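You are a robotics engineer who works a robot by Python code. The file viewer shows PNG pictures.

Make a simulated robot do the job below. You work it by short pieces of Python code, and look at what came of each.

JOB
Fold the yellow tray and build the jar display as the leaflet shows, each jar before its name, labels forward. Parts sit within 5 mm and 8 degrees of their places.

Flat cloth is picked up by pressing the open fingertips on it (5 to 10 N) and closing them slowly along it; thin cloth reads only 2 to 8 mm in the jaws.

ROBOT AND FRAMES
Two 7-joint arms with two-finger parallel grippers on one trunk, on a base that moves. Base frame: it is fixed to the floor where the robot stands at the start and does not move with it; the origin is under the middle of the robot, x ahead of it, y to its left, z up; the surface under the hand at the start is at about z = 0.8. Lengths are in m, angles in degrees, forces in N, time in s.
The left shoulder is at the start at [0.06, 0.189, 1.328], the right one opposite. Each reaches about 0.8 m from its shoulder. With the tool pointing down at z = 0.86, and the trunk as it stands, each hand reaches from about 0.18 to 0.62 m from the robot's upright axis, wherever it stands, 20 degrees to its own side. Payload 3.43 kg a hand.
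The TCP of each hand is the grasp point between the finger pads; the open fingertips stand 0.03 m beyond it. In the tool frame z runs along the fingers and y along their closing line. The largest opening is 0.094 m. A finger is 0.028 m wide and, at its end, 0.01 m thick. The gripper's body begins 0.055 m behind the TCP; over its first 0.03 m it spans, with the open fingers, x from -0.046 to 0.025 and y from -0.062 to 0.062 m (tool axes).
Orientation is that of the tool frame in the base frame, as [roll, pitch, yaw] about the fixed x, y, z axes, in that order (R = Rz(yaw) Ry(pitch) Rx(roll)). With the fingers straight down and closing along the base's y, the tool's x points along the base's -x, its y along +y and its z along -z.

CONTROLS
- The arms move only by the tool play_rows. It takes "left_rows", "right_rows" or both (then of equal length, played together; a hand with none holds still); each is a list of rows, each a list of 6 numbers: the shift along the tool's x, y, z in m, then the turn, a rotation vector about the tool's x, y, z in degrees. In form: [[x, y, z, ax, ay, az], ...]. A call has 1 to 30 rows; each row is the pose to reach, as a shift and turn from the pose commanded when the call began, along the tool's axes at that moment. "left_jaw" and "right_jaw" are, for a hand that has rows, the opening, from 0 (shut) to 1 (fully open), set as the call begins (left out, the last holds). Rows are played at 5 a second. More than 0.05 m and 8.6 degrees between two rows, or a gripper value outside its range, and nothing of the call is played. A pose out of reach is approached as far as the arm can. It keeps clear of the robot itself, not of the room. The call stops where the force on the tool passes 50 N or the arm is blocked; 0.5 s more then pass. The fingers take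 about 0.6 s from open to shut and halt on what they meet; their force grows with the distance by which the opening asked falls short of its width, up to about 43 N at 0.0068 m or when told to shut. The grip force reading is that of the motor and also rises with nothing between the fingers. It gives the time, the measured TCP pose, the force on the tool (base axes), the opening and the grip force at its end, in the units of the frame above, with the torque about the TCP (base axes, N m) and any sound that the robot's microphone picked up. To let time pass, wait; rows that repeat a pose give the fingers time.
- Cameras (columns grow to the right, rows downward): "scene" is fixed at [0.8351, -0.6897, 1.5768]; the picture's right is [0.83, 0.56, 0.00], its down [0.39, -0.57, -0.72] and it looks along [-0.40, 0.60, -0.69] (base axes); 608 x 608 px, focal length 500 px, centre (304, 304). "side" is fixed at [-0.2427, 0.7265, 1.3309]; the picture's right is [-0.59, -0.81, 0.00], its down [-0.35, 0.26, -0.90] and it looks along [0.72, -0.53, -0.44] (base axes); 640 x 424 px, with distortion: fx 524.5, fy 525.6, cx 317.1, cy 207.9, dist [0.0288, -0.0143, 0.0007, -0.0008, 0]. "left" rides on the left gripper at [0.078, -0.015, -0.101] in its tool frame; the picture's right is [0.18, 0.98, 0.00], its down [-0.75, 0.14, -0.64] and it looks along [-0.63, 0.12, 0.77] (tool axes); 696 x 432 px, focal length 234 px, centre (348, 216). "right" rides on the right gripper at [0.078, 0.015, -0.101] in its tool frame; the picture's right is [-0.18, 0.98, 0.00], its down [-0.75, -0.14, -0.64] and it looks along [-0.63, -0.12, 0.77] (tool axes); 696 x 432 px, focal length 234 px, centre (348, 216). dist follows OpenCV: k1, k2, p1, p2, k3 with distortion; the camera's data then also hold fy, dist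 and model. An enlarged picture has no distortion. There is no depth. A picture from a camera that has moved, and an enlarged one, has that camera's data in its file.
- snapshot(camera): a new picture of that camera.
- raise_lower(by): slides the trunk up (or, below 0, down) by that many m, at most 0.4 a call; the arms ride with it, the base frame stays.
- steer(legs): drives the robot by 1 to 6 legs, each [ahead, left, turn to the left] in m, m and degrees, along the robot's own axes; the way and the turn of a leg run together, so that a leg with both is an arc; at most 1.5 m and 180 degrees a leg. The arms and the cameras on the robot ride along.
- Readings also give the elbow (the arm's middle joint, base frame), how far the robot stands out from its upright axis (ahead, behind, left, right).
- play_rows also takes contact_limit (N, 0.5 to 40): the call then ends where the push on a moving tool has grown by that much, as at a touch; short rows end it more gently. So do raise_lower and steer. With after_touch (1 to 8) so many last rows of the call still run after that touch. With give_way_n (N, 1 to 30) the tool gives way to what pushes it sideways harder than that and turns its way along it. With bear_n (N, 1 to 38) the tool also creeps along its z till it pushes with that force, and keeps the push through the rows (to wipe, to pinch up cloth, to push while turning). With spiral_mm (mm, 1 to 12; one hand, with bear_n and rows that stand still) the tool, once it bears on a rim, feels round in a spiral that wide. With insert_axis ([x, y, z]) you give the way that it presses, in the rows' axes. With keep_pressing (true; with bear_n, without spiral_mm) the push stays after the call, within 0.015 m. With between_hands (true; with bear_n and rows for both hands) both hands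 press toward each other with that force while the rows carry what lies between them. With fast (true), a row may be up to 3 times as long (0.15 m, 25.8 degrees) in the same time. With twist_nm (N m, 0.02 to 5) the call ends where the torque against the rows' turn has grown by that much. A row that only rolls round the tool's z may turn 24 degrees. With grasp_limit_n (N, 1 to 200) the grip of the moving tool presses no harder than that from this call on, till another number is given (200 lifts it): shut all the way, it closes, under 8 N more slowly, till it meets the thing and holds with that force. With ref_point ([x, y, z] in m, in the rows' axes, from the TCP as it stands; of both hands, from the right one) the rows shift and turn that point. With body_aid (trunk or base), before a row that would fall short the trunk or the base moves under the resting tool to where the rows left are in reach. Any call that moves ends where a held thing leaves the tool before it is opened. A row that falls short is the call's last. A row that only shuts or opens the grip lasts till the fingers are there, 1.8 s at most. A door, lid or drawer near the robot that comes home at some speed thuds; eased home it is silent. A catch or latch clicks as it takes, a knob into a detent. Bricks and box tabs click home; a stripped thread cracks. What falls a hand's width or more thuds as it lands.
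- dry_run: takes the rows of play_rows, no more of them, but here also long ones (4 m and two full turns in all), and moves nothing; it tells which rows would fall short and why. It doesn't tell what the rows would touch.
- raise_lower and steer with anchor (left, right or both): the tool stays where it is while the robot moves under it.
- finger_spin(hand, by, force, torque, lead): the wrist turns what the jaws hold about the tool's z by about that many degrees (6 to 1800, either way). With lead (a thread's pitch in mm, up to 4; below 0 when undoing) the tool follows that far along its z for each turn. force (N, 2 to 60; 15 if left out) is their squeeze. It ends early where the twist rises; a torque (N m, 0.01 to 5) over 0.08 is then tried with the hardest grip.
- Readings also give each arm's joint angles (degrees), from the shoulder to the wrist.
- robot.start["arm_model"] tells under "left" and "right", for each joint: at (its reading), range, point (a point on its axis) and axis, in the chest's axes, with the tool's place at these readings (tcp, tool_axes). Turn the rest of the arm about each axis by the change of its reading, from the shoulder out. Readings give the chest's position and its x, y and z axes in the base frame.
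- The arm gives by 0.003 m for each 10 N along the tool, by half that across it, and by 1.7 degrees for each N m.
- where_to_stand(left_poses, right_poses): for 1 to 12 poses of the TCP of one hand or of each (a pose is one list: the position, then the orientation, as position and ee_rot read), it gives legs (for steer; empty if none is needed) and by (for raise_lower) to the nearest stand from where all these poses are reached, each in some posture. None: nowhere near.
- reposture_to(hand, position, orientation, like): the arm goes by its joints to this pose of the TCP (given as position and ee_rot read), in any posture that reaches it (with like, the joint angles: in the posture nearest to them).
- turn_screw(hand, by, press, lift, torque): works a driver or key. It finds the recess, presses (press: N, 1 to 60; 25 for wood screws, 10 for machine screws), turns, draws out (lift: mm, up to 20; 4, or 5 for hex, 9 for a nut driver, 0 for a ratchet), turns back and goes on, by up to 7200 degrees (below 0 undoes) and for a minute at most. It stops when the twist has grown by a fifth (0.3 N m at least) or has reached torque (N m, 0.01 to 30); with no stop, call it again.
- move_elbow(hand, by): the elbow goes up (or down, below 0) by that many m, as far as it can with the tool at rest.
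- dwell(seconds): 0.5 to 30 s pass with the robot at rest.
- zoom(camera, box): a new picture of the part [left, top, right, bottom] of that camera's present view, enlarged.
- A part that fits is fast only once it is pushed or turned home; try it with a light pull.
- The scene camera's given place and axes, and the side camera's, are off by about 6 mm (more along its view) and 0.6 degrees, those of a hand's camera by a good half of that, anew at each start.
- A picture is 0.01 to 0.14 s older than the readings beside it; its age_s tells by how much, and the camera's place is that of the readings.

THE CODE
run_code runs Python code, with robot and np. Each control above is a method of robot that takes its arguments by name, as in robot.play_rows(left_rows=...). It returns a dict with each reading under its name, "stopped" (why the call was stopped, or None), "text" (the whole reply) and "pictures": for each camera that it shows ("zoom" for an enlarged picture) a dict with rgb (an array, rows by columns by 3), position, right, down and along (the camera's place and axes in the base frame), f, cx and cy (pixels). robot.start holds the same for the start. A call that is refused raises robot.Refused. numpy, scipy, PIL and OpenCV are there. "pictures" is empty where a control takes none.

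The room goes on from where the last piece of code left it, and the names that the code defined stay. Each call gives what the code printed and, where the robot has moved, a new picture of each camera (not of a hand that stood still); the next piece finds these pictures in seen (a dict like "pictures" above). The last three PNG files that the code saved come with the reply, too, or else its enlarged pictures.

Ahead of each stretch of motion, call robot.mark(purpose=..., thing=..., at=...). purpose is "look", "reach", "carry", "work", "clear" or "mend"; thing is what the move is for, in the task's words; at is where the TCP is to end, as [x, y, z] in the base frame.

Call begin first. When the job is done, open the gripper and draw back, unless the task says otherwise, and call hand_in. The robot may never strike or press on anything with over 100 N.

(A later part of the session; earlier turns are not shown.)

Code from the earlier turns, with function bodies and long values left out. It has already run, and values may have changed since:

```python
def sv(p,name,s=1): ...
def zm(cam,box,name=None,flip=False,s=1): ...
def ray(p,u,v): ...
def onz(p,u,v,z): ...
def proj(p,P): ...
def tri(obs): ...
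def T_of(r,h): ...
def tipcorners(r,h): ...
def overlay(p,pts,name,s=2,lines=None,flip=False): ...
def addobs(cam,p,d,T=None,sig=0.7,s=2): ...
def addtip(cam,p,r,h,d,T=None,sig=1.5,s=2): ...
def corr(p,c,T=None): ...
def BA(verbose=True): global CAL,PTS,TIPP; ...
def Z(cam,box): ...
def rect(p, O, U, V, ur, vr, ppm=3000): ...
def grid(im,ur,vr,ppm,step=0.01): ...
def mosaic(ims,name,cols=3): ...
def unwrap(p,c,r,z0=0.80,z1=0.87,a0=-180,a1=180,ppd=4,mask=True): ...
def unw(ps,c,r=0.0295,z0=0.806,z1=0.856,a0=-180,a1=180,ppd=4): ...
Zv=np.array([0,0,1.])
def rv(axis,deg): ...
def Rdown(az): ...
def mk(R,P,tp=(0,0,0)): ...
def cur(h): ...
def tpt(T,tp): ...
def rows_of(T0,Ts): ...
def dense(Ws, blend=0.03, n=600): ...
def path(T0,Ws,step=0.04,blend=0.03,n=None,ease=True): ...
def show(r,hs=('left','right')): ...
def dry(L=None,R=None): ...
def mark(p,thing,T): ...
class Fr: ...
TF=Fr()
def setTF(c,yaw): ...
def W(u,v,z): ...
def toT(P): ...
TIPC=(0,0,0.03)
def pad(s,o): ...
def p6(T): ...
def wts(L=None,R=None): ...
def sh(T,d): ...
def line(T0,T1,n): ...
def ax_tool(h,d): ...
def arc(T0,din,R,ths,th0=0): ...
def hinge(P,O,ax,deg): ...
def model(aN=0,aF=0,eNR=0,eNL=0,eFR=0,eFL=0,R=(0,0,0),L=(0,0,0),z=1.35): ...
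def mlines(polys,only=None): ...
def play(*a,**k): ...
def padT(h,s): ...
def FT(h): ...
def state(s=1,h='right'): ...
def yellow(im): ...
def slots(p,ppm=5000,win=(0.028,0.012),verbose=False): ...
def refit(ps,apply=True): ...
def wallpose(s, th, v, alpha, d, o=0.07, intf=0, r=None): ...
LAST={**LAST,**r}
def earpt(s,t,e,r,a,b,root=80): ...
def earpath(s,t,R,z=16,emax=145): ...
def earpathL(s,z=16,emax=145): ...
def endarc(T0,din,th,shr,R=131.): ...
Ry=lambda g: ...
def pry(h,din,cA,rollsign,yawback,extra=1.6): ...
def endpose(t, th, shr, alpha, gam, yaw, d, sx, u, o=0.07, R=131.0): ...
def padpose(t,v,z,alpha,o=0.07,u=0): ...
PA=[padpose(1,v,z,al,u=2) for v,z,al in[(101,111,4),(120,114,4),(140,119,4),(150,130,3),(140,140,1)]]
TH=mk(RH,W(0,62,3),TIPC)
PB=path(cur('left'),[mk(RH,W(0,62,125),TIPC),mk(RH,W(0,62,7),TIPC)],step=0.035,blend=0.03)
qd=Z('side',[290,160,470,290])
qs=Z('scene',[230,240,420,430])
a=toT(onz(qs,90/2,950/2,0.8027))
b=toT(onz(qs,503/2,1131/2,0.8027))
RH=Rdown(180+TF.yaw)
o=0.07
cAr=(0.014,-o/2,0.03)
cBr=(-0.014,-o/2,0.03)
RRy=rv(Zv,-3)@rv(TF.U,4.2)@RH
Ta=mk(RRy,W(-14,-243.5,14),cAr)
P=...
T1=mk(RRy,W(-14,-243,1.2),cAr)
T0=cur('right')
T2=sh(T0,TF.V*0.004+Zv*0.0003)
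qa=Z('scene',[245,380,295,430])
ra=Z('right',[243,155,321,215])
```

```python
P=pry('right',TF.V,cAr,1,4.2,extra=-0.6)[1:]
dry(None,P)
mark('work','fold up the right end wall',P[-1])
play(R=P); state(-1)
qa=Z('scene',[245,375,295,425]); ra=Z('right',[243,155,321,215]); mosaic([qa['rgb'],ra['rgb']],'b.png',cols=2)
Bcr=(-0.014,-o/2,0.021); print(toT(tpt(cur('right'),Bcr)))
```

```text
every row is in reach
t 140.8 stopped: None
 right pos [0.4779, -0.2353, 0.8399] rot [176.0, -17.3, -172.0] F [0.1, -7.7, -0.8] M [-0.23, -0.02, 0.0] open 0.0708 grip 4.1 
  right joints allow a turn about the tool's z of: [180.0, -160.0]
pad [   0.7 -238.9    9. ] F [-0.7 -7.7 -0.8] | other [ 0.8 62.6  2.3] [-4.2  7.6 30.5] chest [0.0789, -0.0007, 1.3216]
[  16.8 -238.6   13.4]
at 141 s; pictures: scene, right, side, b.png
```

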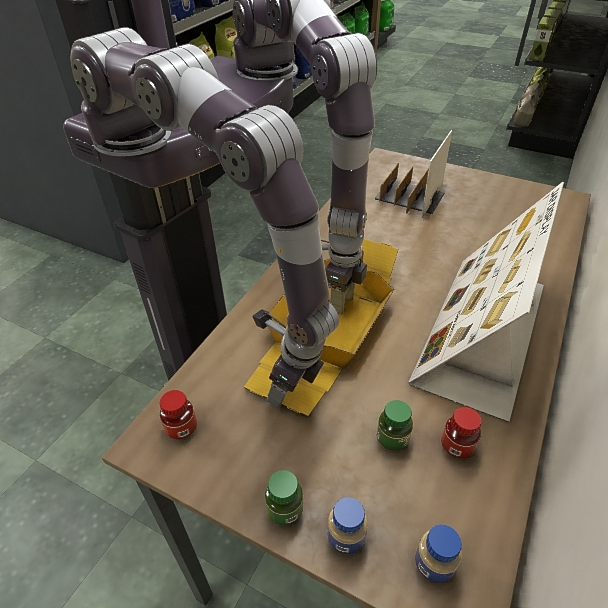

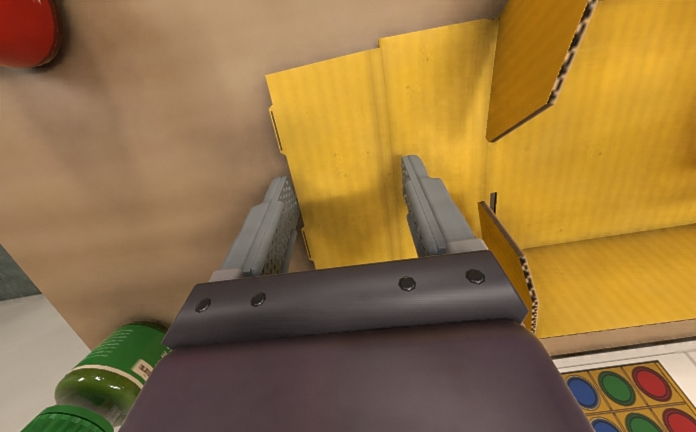

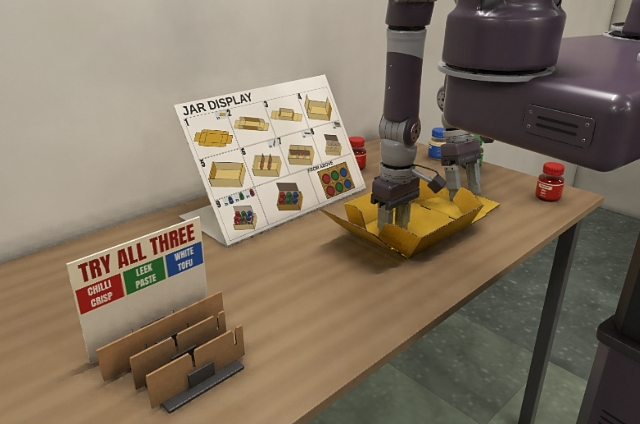

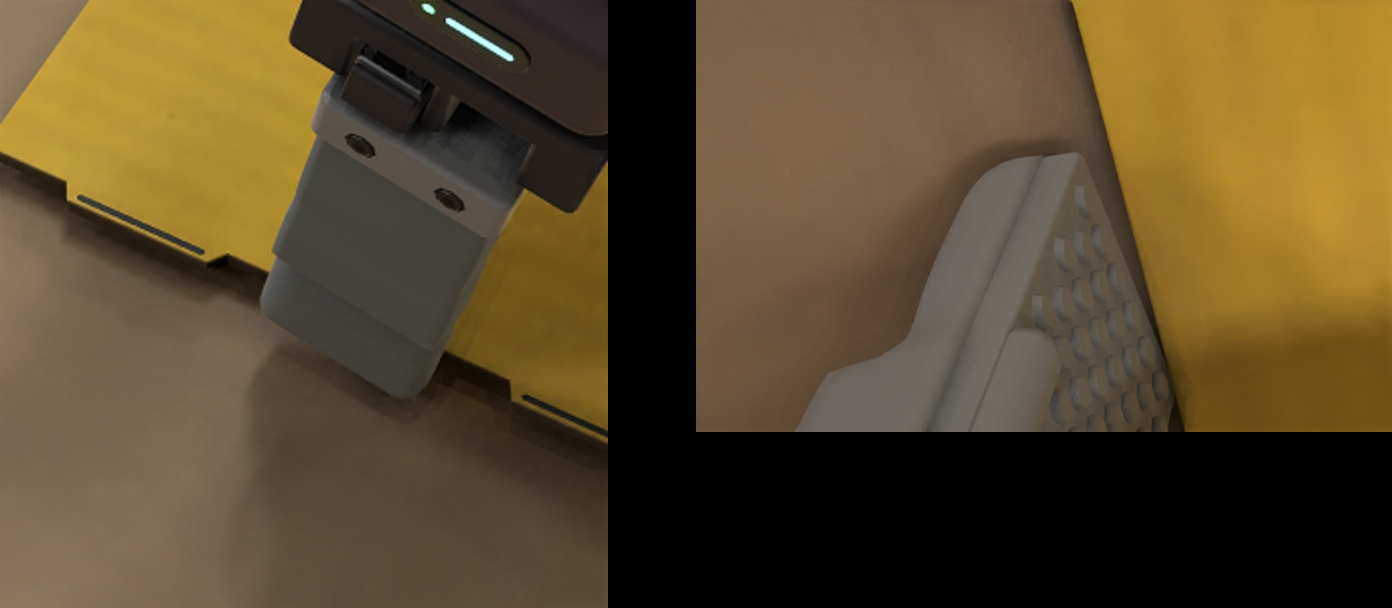

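```python
T0=cur('right'); B0=tpt(T0,cBr); R0_=T0[:3,:3]; print(toT(B0))
P=[mk(rv(Zv,y)@R0_@Ry(g),B0+(Zv*z+TF.V*ex)/1000,cBr) for z,g,y,ex in[(0.7,-3,0.8,-0.6),(2,-9,1,-0.8),(3.5,-15,1,-0.7),(5,-21,1,-0.6),(6,-26,1,-0.5),(6.5,-29,1,-0.4)]]
print(toT(tpt(P[-1],cAr)),toT(tpt(P[-1],cBr)))
dry(None,P)
mark('mend','right end wall of the tray',P[-1])
play(R=P); state(-1)
qa=Z('scene',[245,375,295,425]); ra=Z('right',[243,155,321,215]); mosaic([qa['rgb'],ra['rgb']],'b.png',cols=2)
print(toT(tpt(cur('right'),cAr)),toT(tpt(cur('right'),cBr)))
```

```text
[  14.1 -238.1    4.8]
[ -13.4 -239.     5.7] [  14.1 -238.5   11.3]
every row is in reach
t 142.7 stopped: None
 right pos [0.4614, -0.2347, 0.8389] rot [175.7, 11.3, -172.9] F [0.3, -0.3, -0.2] M [0.0, 0.0, 0.03] open 0.07 grip 0.1 
  right joints allow a turn about the tool's z of: [350.0, -100.0]
pad [  -0.2 -235.6    7. ] F [ 0.3 -0.3 -0.2] | other [ 0.9 62.4  2.2] [-3.9  4.7 31.5] chest [0.0793, -0.0007, 1.3211]
[ -13.9 -235.9    4.2] [  13.6 -235.3    9.7]
at 143 s; pictures: scene, right, side, b.png
```

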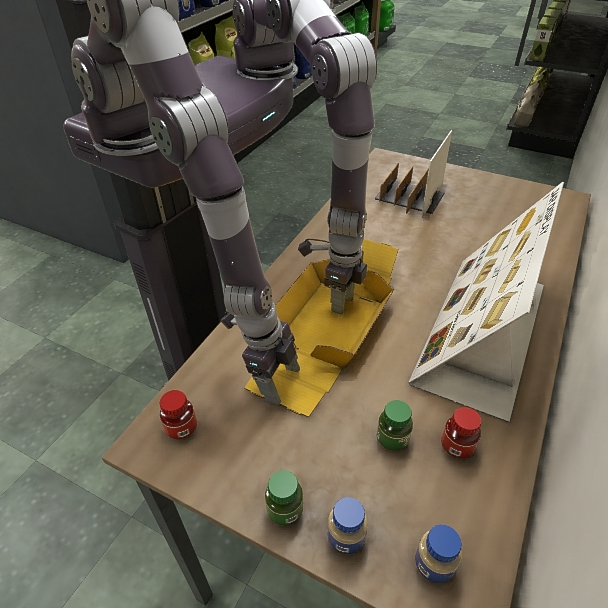

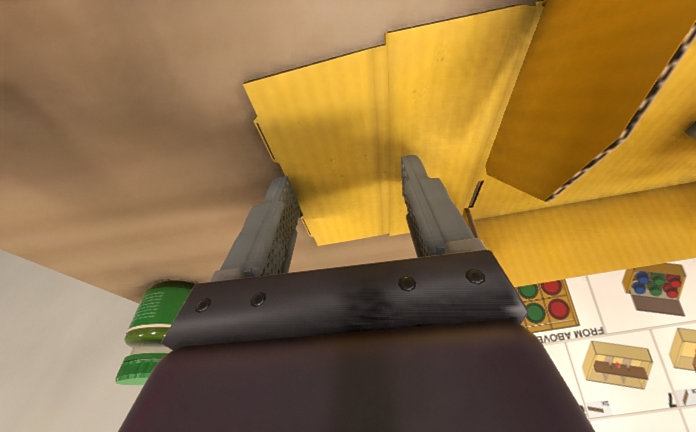

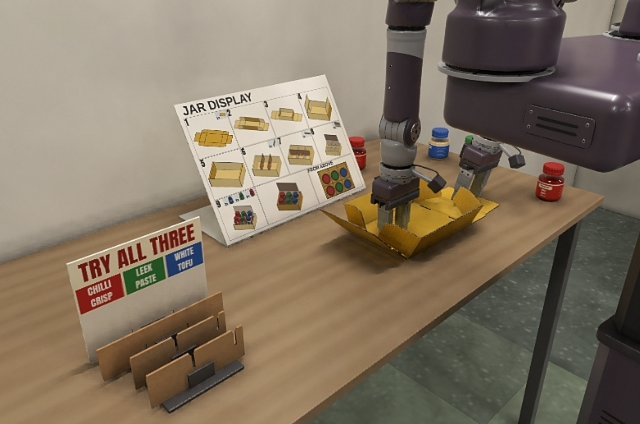

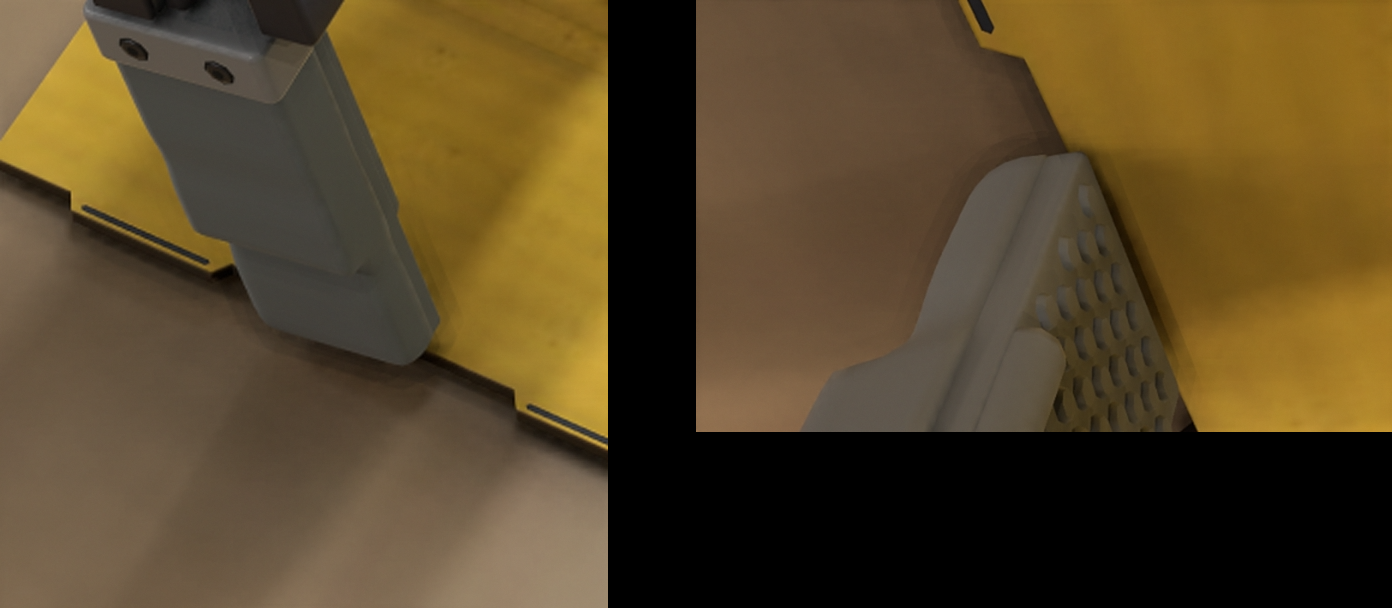

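```python
RR=rv(TF.U,3.8)@RH
Ta=mk(RR,W(0,-244.5,3.5),pad(-1,o))
P=path(cur('right'),[mk(rv(TF.U,4)@RH@Ry(-6),W(0,-245,8),pad(-1,o)),Ta],step=0.02,blend=0.004)
mark('mend','right end wall of the tray',Ta)
play(R=P,quiet=True); state(-1)
qa=Z('scene',[240,365,330,425]); overlay(qa,None,'a.png',lines=mlines(model(z=2.7),['wR','fR']))
qb=Z('side',[455,180,515,220]); overlay(qb,None,'b.png',lines=mlines(model(z=2.7),['wR','fR']))
```

```text
pad [  -0.1 -245.7    4.3] F [0.6 0.4 0.2] | other [ 0.8 62.4  2.2] [-4.3  4.6 28. ] chest [0.0798, -0.0008, 1.321]
at 144 s; pictures: scene, right, side, a.png, b.png
```

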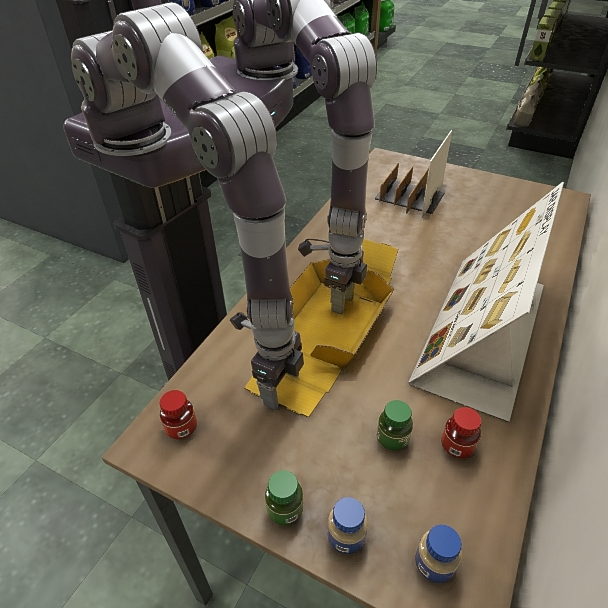

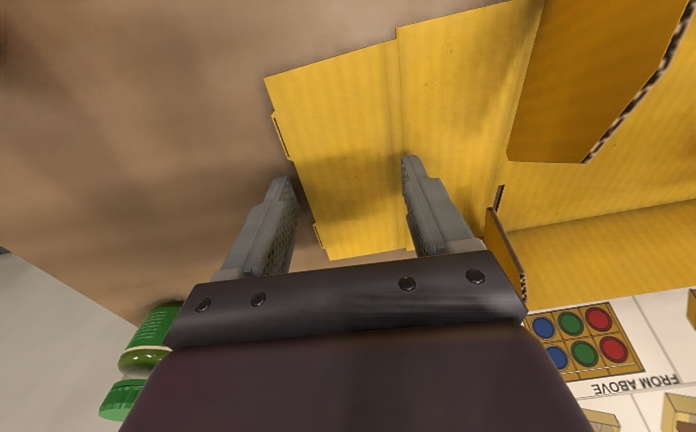

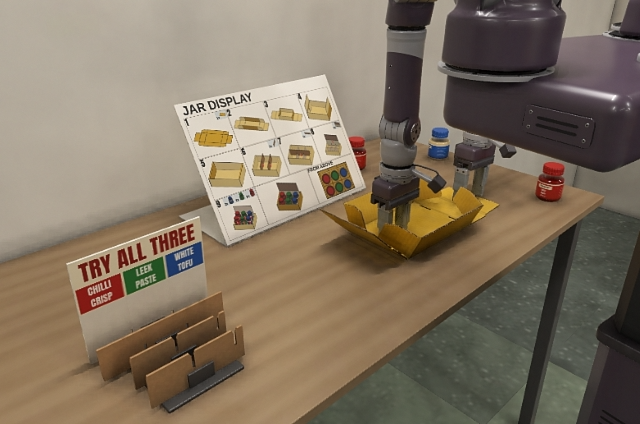

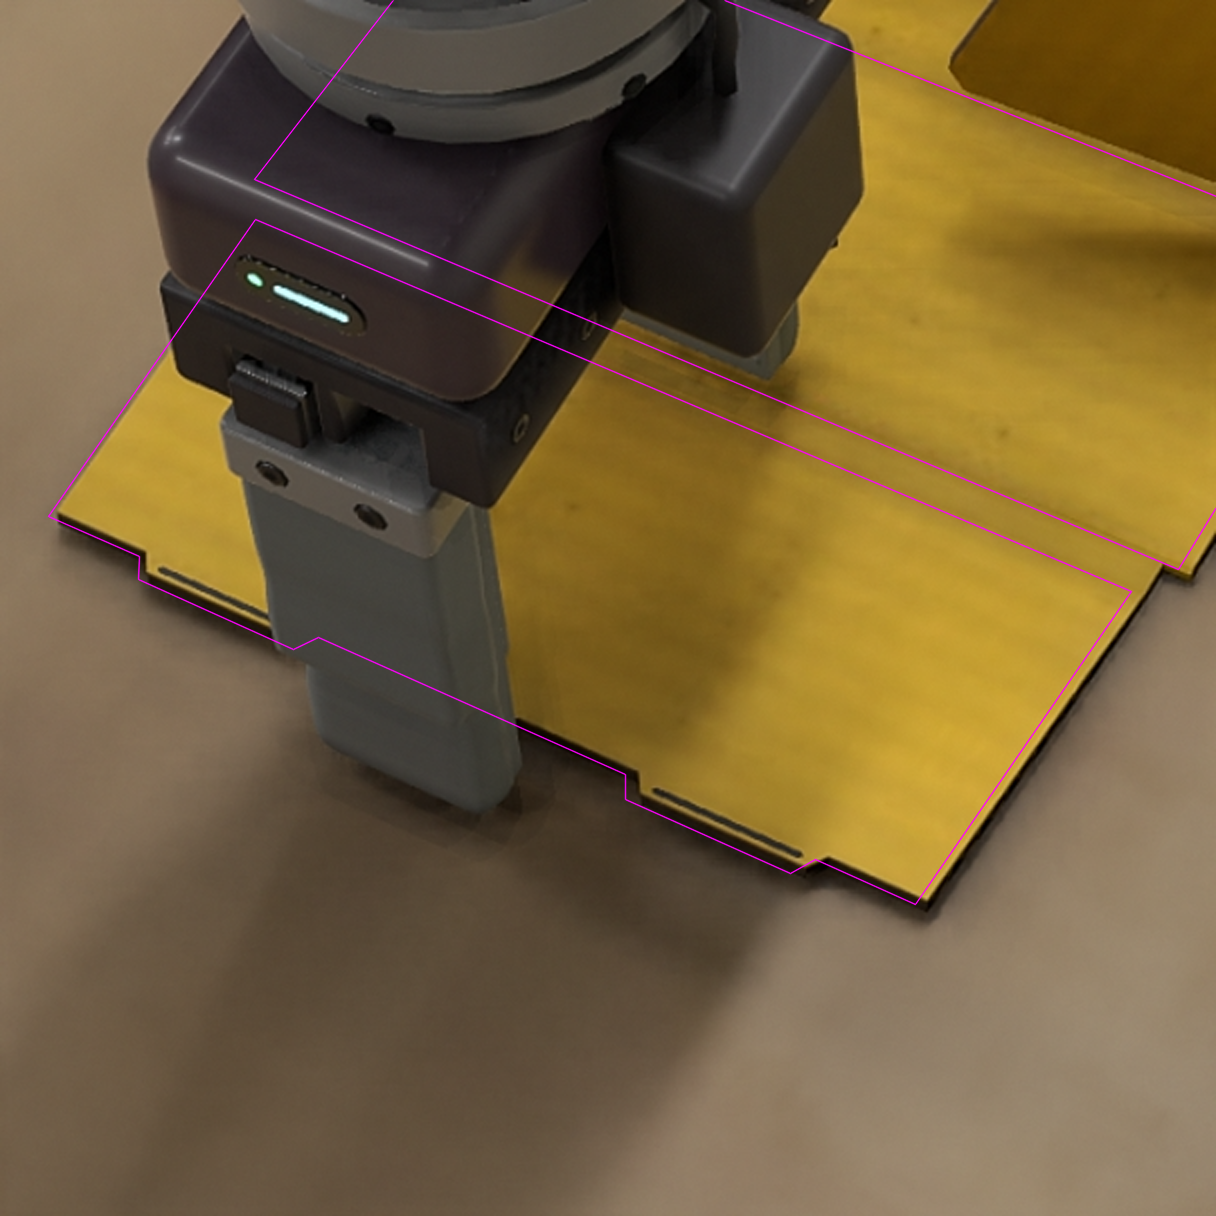

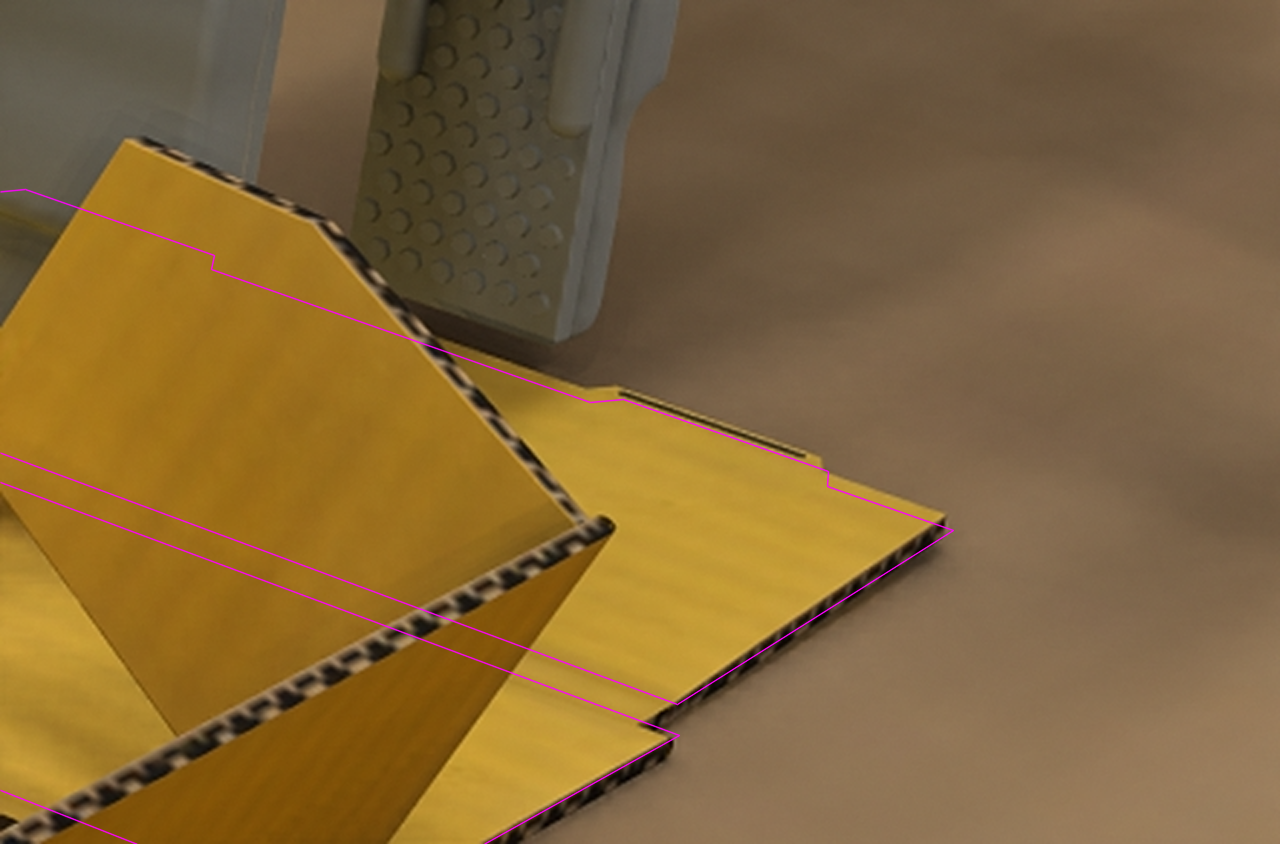

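```python
setTF(W(1.3,-0.3,0),TF.yaw+0.15); RH=Rdown(180+TF.yaw)
T0=cur('right'); T1=sh(T0,TF.V*0.002-Zv*0.002); T2=sh(T1,-Zv*0.006)
mark('mend','right end wall of the tray',T2)
play(R=[T1]+line(T1,T2,8),contact_limit=4,quiet=True); print(LAST['stopped']); state(-1)
T0=cur('right'); T2=sh(T0,TF.V*0.003)
play(R=line(T0,T2,2)+[T2]*5,bear_n=5,insert_axis=ax_tool('right',TF.V)); state(-1)
qa=Z('side',[455,180,515,220]); ra=Z('right',[243,155,321,215]); mosaic([qa['rgb'],ra['rgb']],'b.png',cols=2)
```

```text
stopped in row 6 (right hand): the force on the tool changed by as much as was asked; the commanded pose now lies on the row's line, as far along as the tool got
pad [  -2.6 -241.7    0. ] F [-0.2  0.1  0.3] | other [-0.2 62.6  2.2] [-3.4  3.6 28.4] chest [0.0796, -0.0007, 1.321]
t 147.3 stopped: None
 right pos [0.4687, -0.2369, 0.8327] rot [176.4, 0.0, -174.0] F [0.8, -6.3, 0.3] M [-0.18, -0.04, 0.0] open 0.0711 grip 3.2 
  right joints allow a turn about the tool's z of: [320.0, -140.0]
pad [  -2.1 -239.3    0.5] F [ 0.1 -6.3  0.3] | other [-0.2 62.6  2.2] [-3.8  6.2 28.7] chest [0.0784, -0.002, 1.3205]
at 147 s; pictures: scene, right, side, b.png
```

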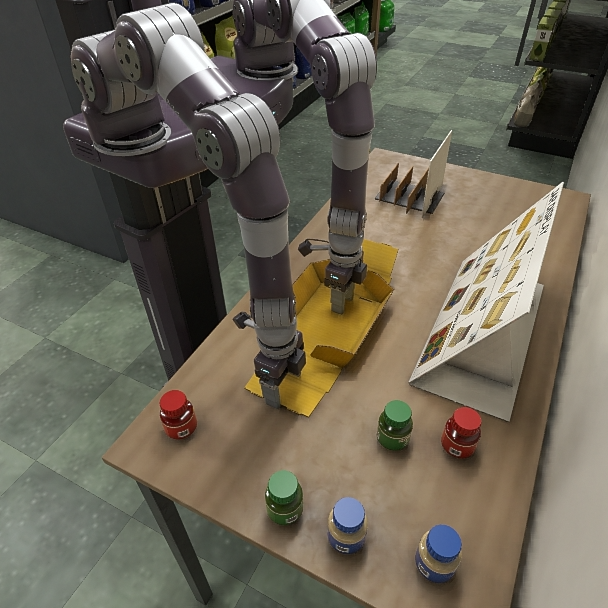

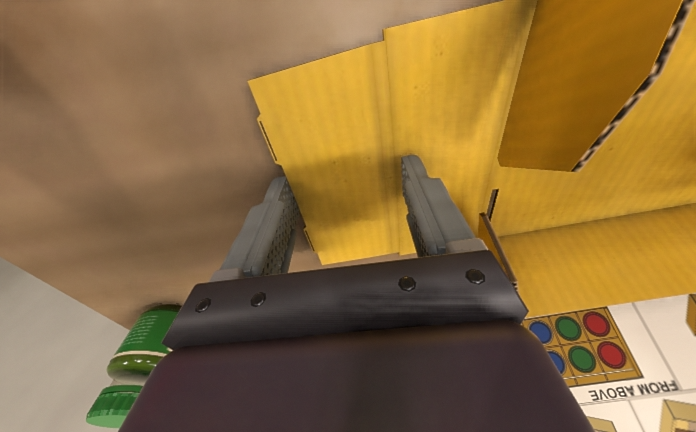

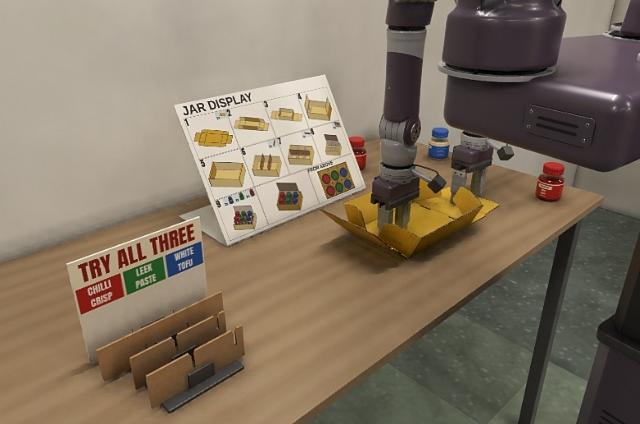

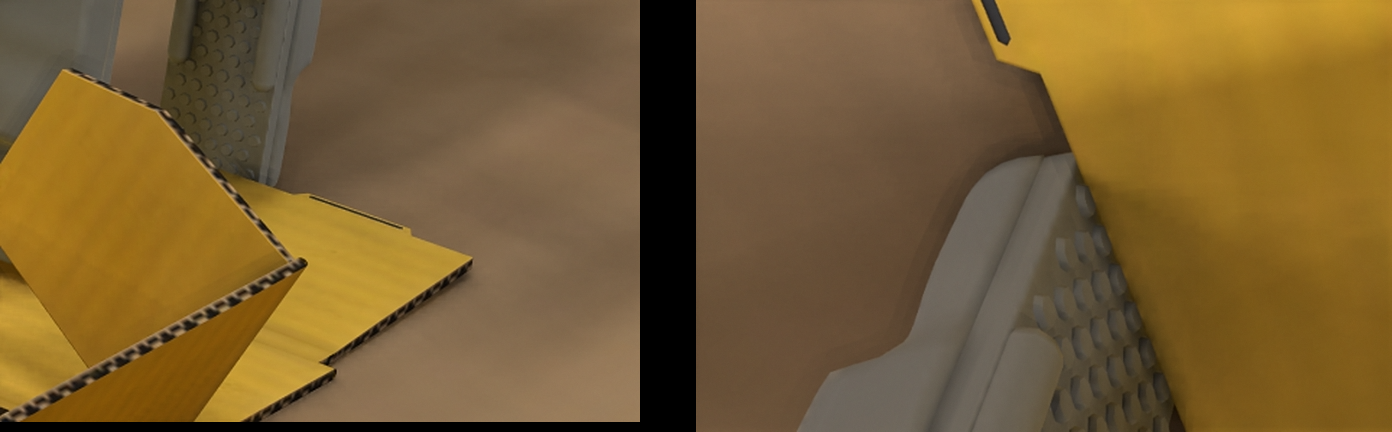

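```python
T0=cur('right'); tp=(0,-o/2,0.028); c0=tpt(T0,tp); P=[]
for th,shr,da,dd in[(1.2,0,0,0),(3.5,0,0.3,0),(6.5,0.1,1,0),(10,0.3,2,0),(14,0.6,3.5,0),(19,1.0,5.5,0),(25,1.4,7.5,0),(32,1.6,9.5,0),(39,1.6,10.5,0),(46,1.3,10.5,0.7),(53,0.8,10.5,2),(60,0.3,10,4)]:
    c=endarc(mk(np.eye(3),c0),TF.V,th,shr)[:3,3]
    P.append(mk(rv(TF.U,da)@T0[:3,:3],c,(0,-o/2,0.028-dd/1000)))
dry(None,P)
mark('work','fold up the right end wall',P[-1])
play(R=P); state(-1)
qs=Z('scene',[230,240,420,430]); overlay(qs,None,'a.png',lines=mlines(model(aN=66,aF=66,eFR=75,eNR=75,R=(52,8,8),z=0),['wR','fR','eFR','eNR']))
```

```text
every row is in reach
t 150.3 stopped: None
 right pos [0.461, -0.176, 0.9483] rot [166.4, -0.2, -174.0] F [1.1, -1.0, -1.3] M [-0.06, 0.0, 0.0] open 0.0703 grip 1.4 
  right joints allow a turn about the tool's z of: [270.0, -130.0]
pad [  -3.4 -171.5  110.9] F [ 1.  -1.1 -1.3] | other [-0.1 62.5  2.2] [-3.2  4.6 31.4] chest [0.079, -0.0003, 1.3218]
at 150 s; pictures: scene, right, side, a.png
```

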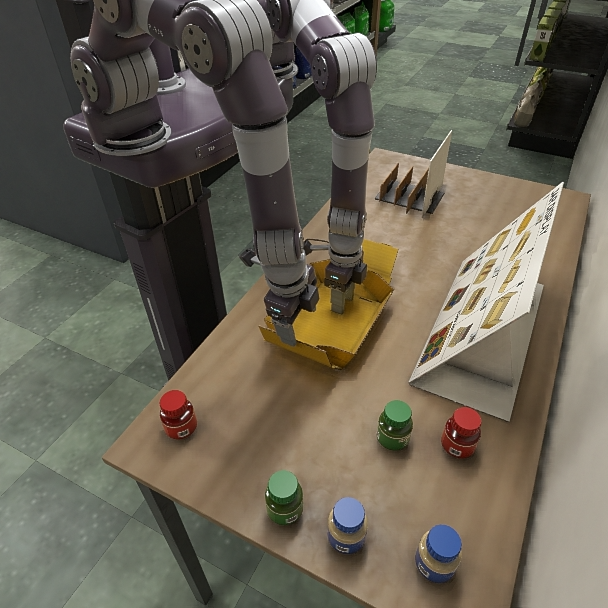

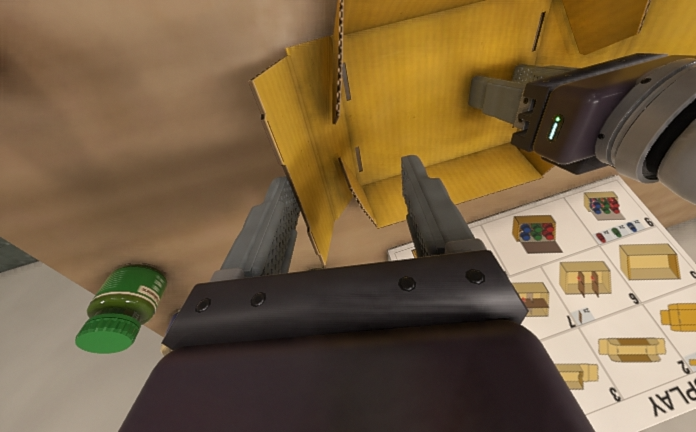

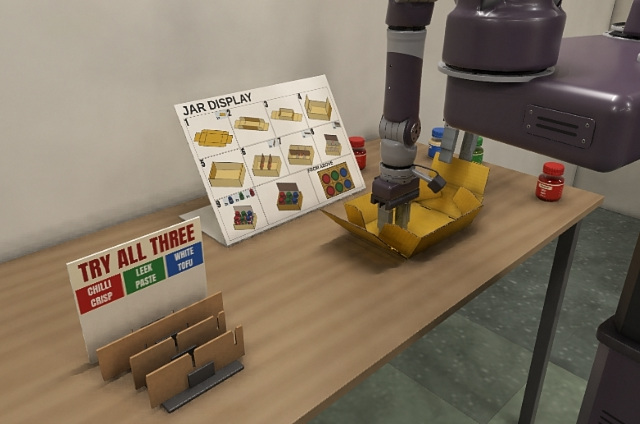

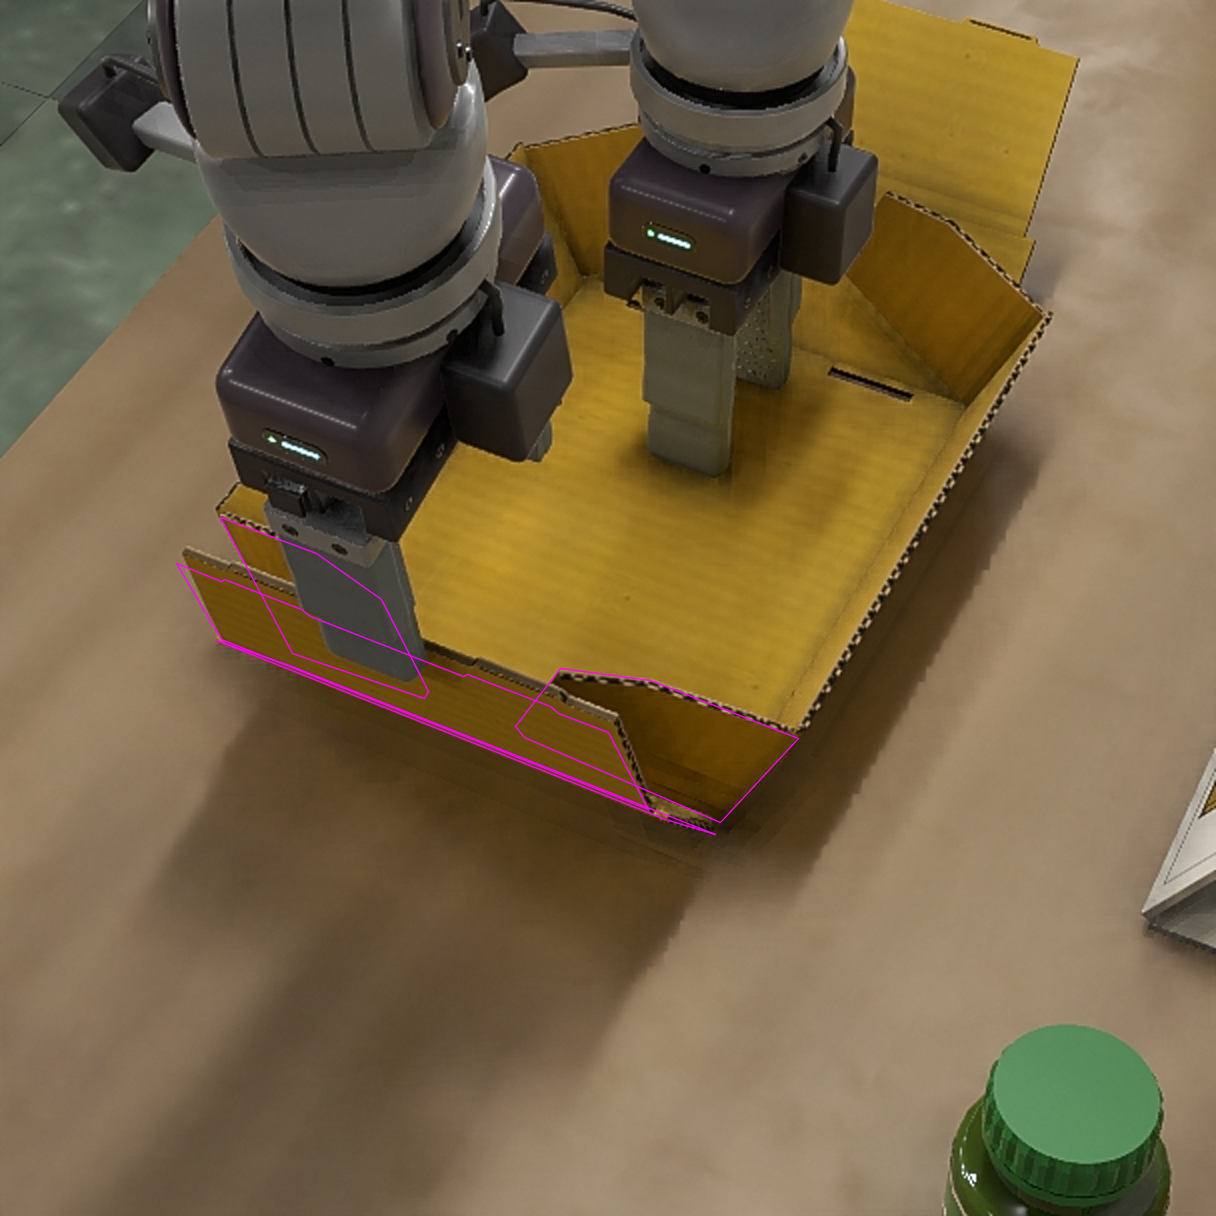

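```python
P=[padpose(-1,v,z,al,u=-2) for v,z,al in[(159,112,12),(145,113,10),(129,113,8),(114,113,6),(102,111,4),(96,110,4)]]
PA=[padpose(-1,v,z,al,u=-1) for v,z,al in[(102,111,4),(122,114,4),(146,117,5),(168,118,6),(186,121,7)]]
dry(None,P+PA)
mark('work','fold up the right end wall',P[-1])
play(R=P); state(-1)
qs=Z('scene',[230,240,420,430]); overlay(qs,None,'a.png',lines=mlines(model(aN=66,aF=66,eFR=90,eNR=90,R=(90,8,8),z=0),['wR','fR','F','N']))
o2=0.036
def backpose(t,v,z,alpha,d,o=o2,u=0):
    # the back of the inner finger, d mm above its tip, at |v|, z
    return mk(rv(TF.U,-t*alpha)@RH,W(u,t*v,z),(0,-t*(o/2+0.010),0.03-d/1000))
mark('reach','right flap of the tray',backpose(-1,212,90,10,12))
play(R=PA,quiet=True); state(-1)
PB=path(cur('right'),[backpose(-1,216,124,9,0),backpose(-1,213,90,10,12)],step=0.03,blend=0.02)
play(R=PB,rj=o2,quiet=True); state(-1); print(toT(tpt(cur('right'),(0,o2/2+0.01,0.018))))
qs=Z('scene',[230,240,420,430]); overlay(qs,None,'b.png',lines=mlines(model(aN=66,aF=66,eFR=77,eNR=77,R=(43,0,0),z=2.7),['wR','fR','F','N']))
qd=Z('side',[400,140,520,230]); overlay(qd,None,'c.png',lines=mlines(model(aN=66,aF=66,eFR=77,eNR=77,R=(43,0,0),z=2.7),['wR','fR']))
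```

```text
every row is in reach
t 151.9 stopped: None
 right pos [0.4542, -0.0928, 0.9412] rot [176.0, 0.1, -173.8] F [-0.4, -0.6, 1.1] M [-0.04, -0.01, 0.03] open 0.0703 grip 0.8 
  right joints allow a turn about the tool's z of: [50.0, -170.0]
pad [ -1.  -93.9 108.8] F [-0.5 -0.6  1.1] | other [-0.1 62.4  2.2] [-4.   2.6 31.7] chest [0.0789, 0.0001, 1.3218]
pad [   1.  -188.   122.1] F [ 1.1 -1.2  1.2] | other [-0.1 62.4  2.2] [-4.1  4.1 31.3] chest [0.079, -0.0002, 1.3218]
pad [  -2.  -256.8   69.1] F [ 0.1 -0.4 -0.3] | other [-0.  62.3  2.2] [-3.6  5.1 29.2] chest [0.0802, -0.0016, 1.3249]
[  -1.8 -213.3   88.6]
at 155 s; pictures: scene, right, side, a.png, b.png, c.png
```

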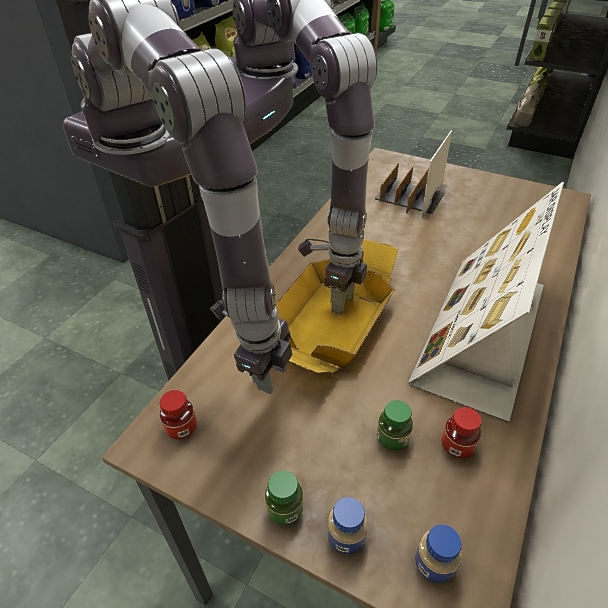

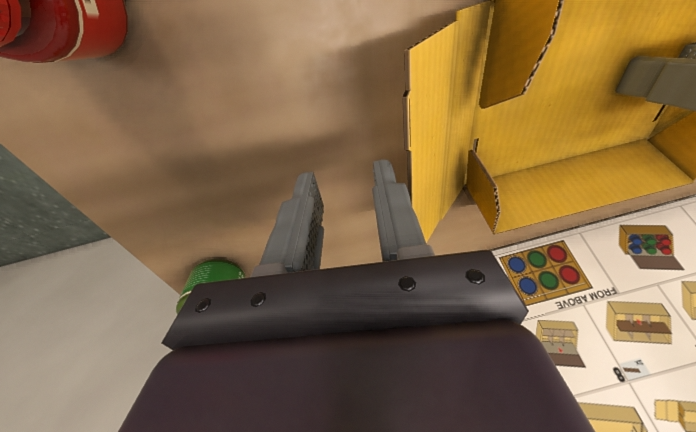

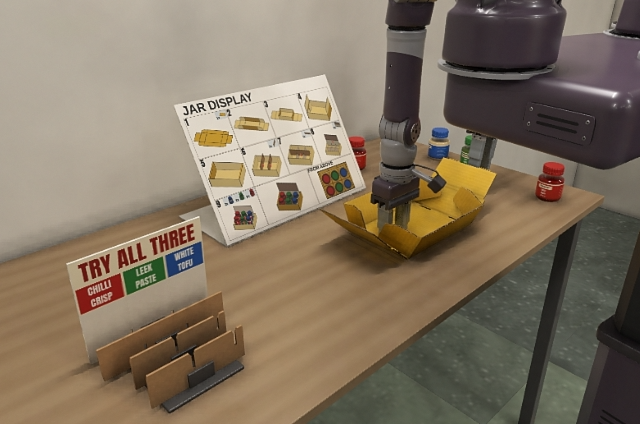

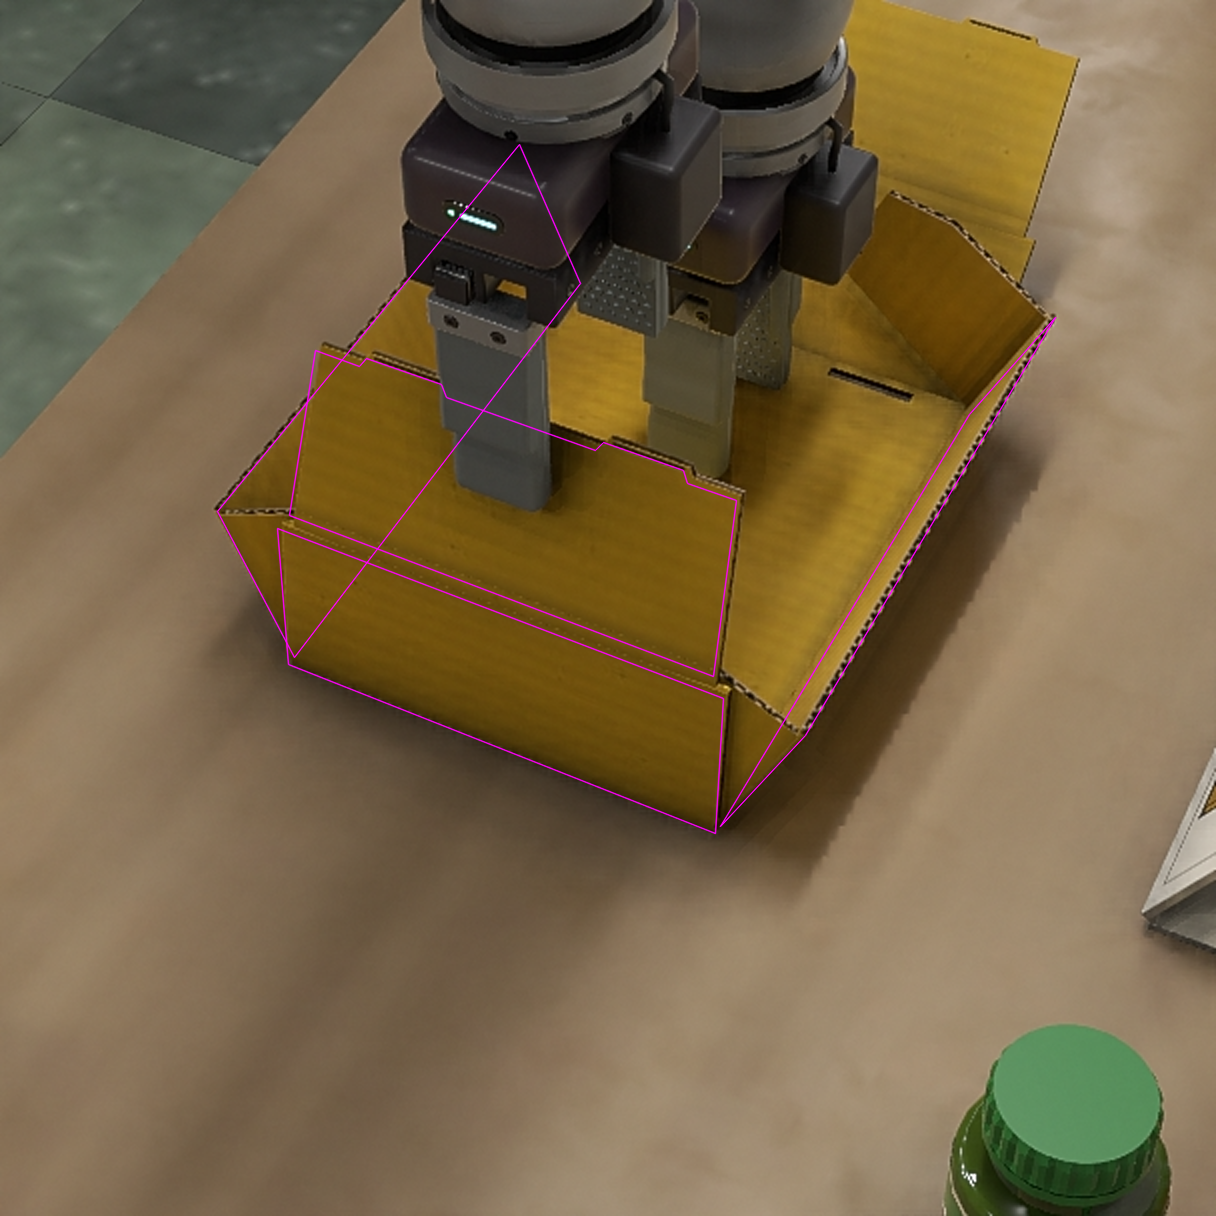

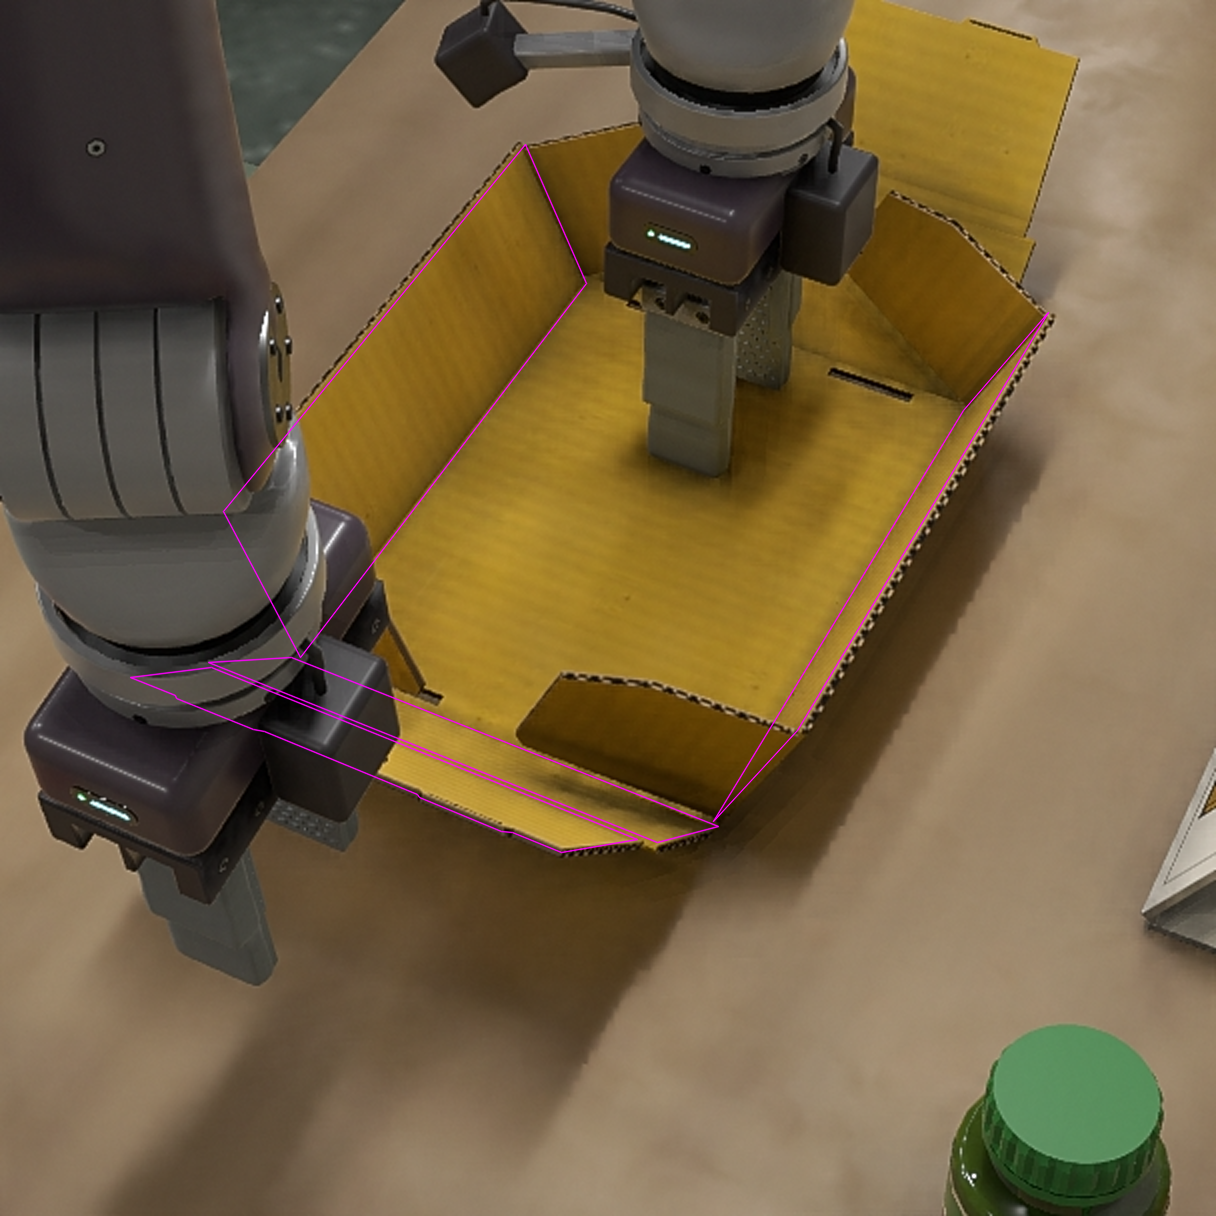

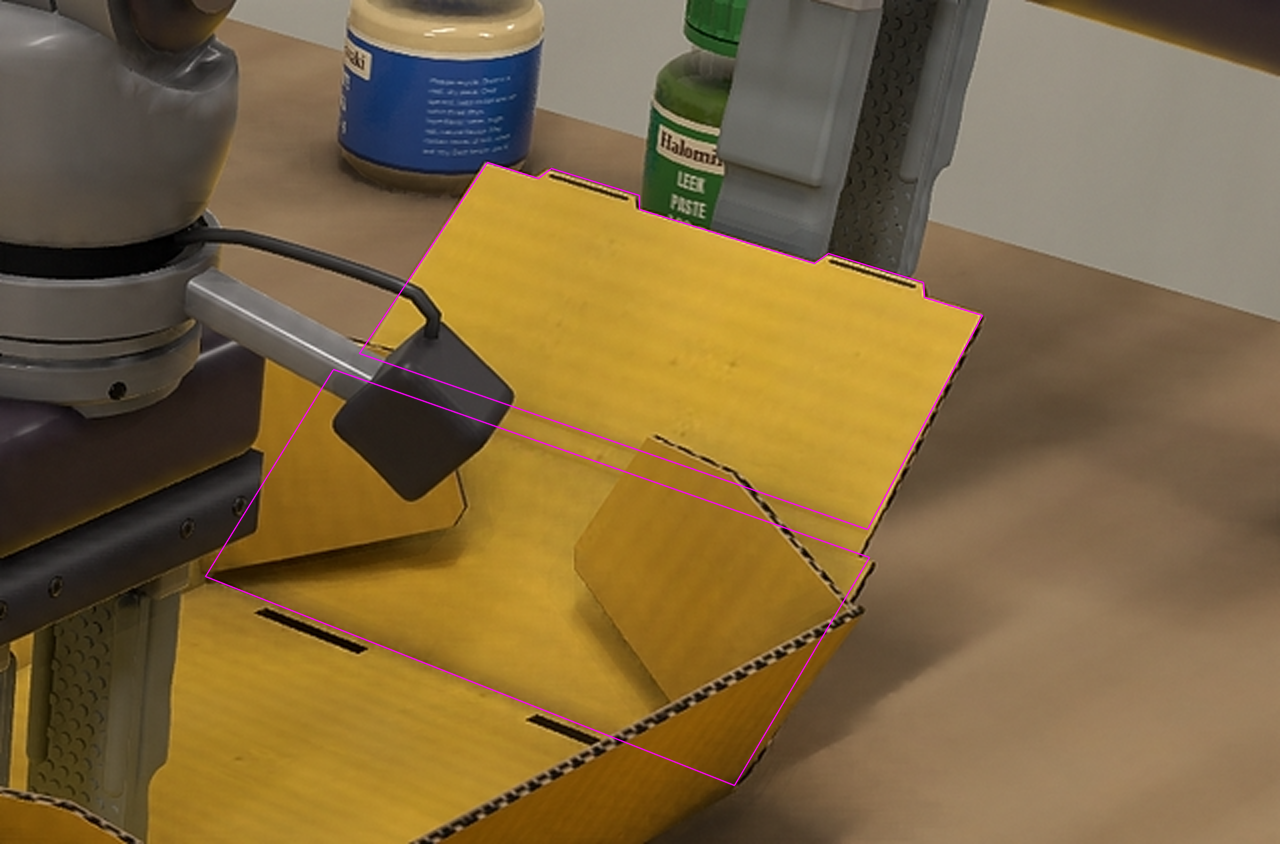

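```python
print(TF.c,TF.yaw)
qs=Z('scene',[230,240,420,430]); qd=Z('side',[290,160,470,290])
```

```text
[ 0.4488 -0.0321  0.8   ] 6.10548123768475
at 155 s; pictures: 305_zoom.png, 306_zoom.png
```

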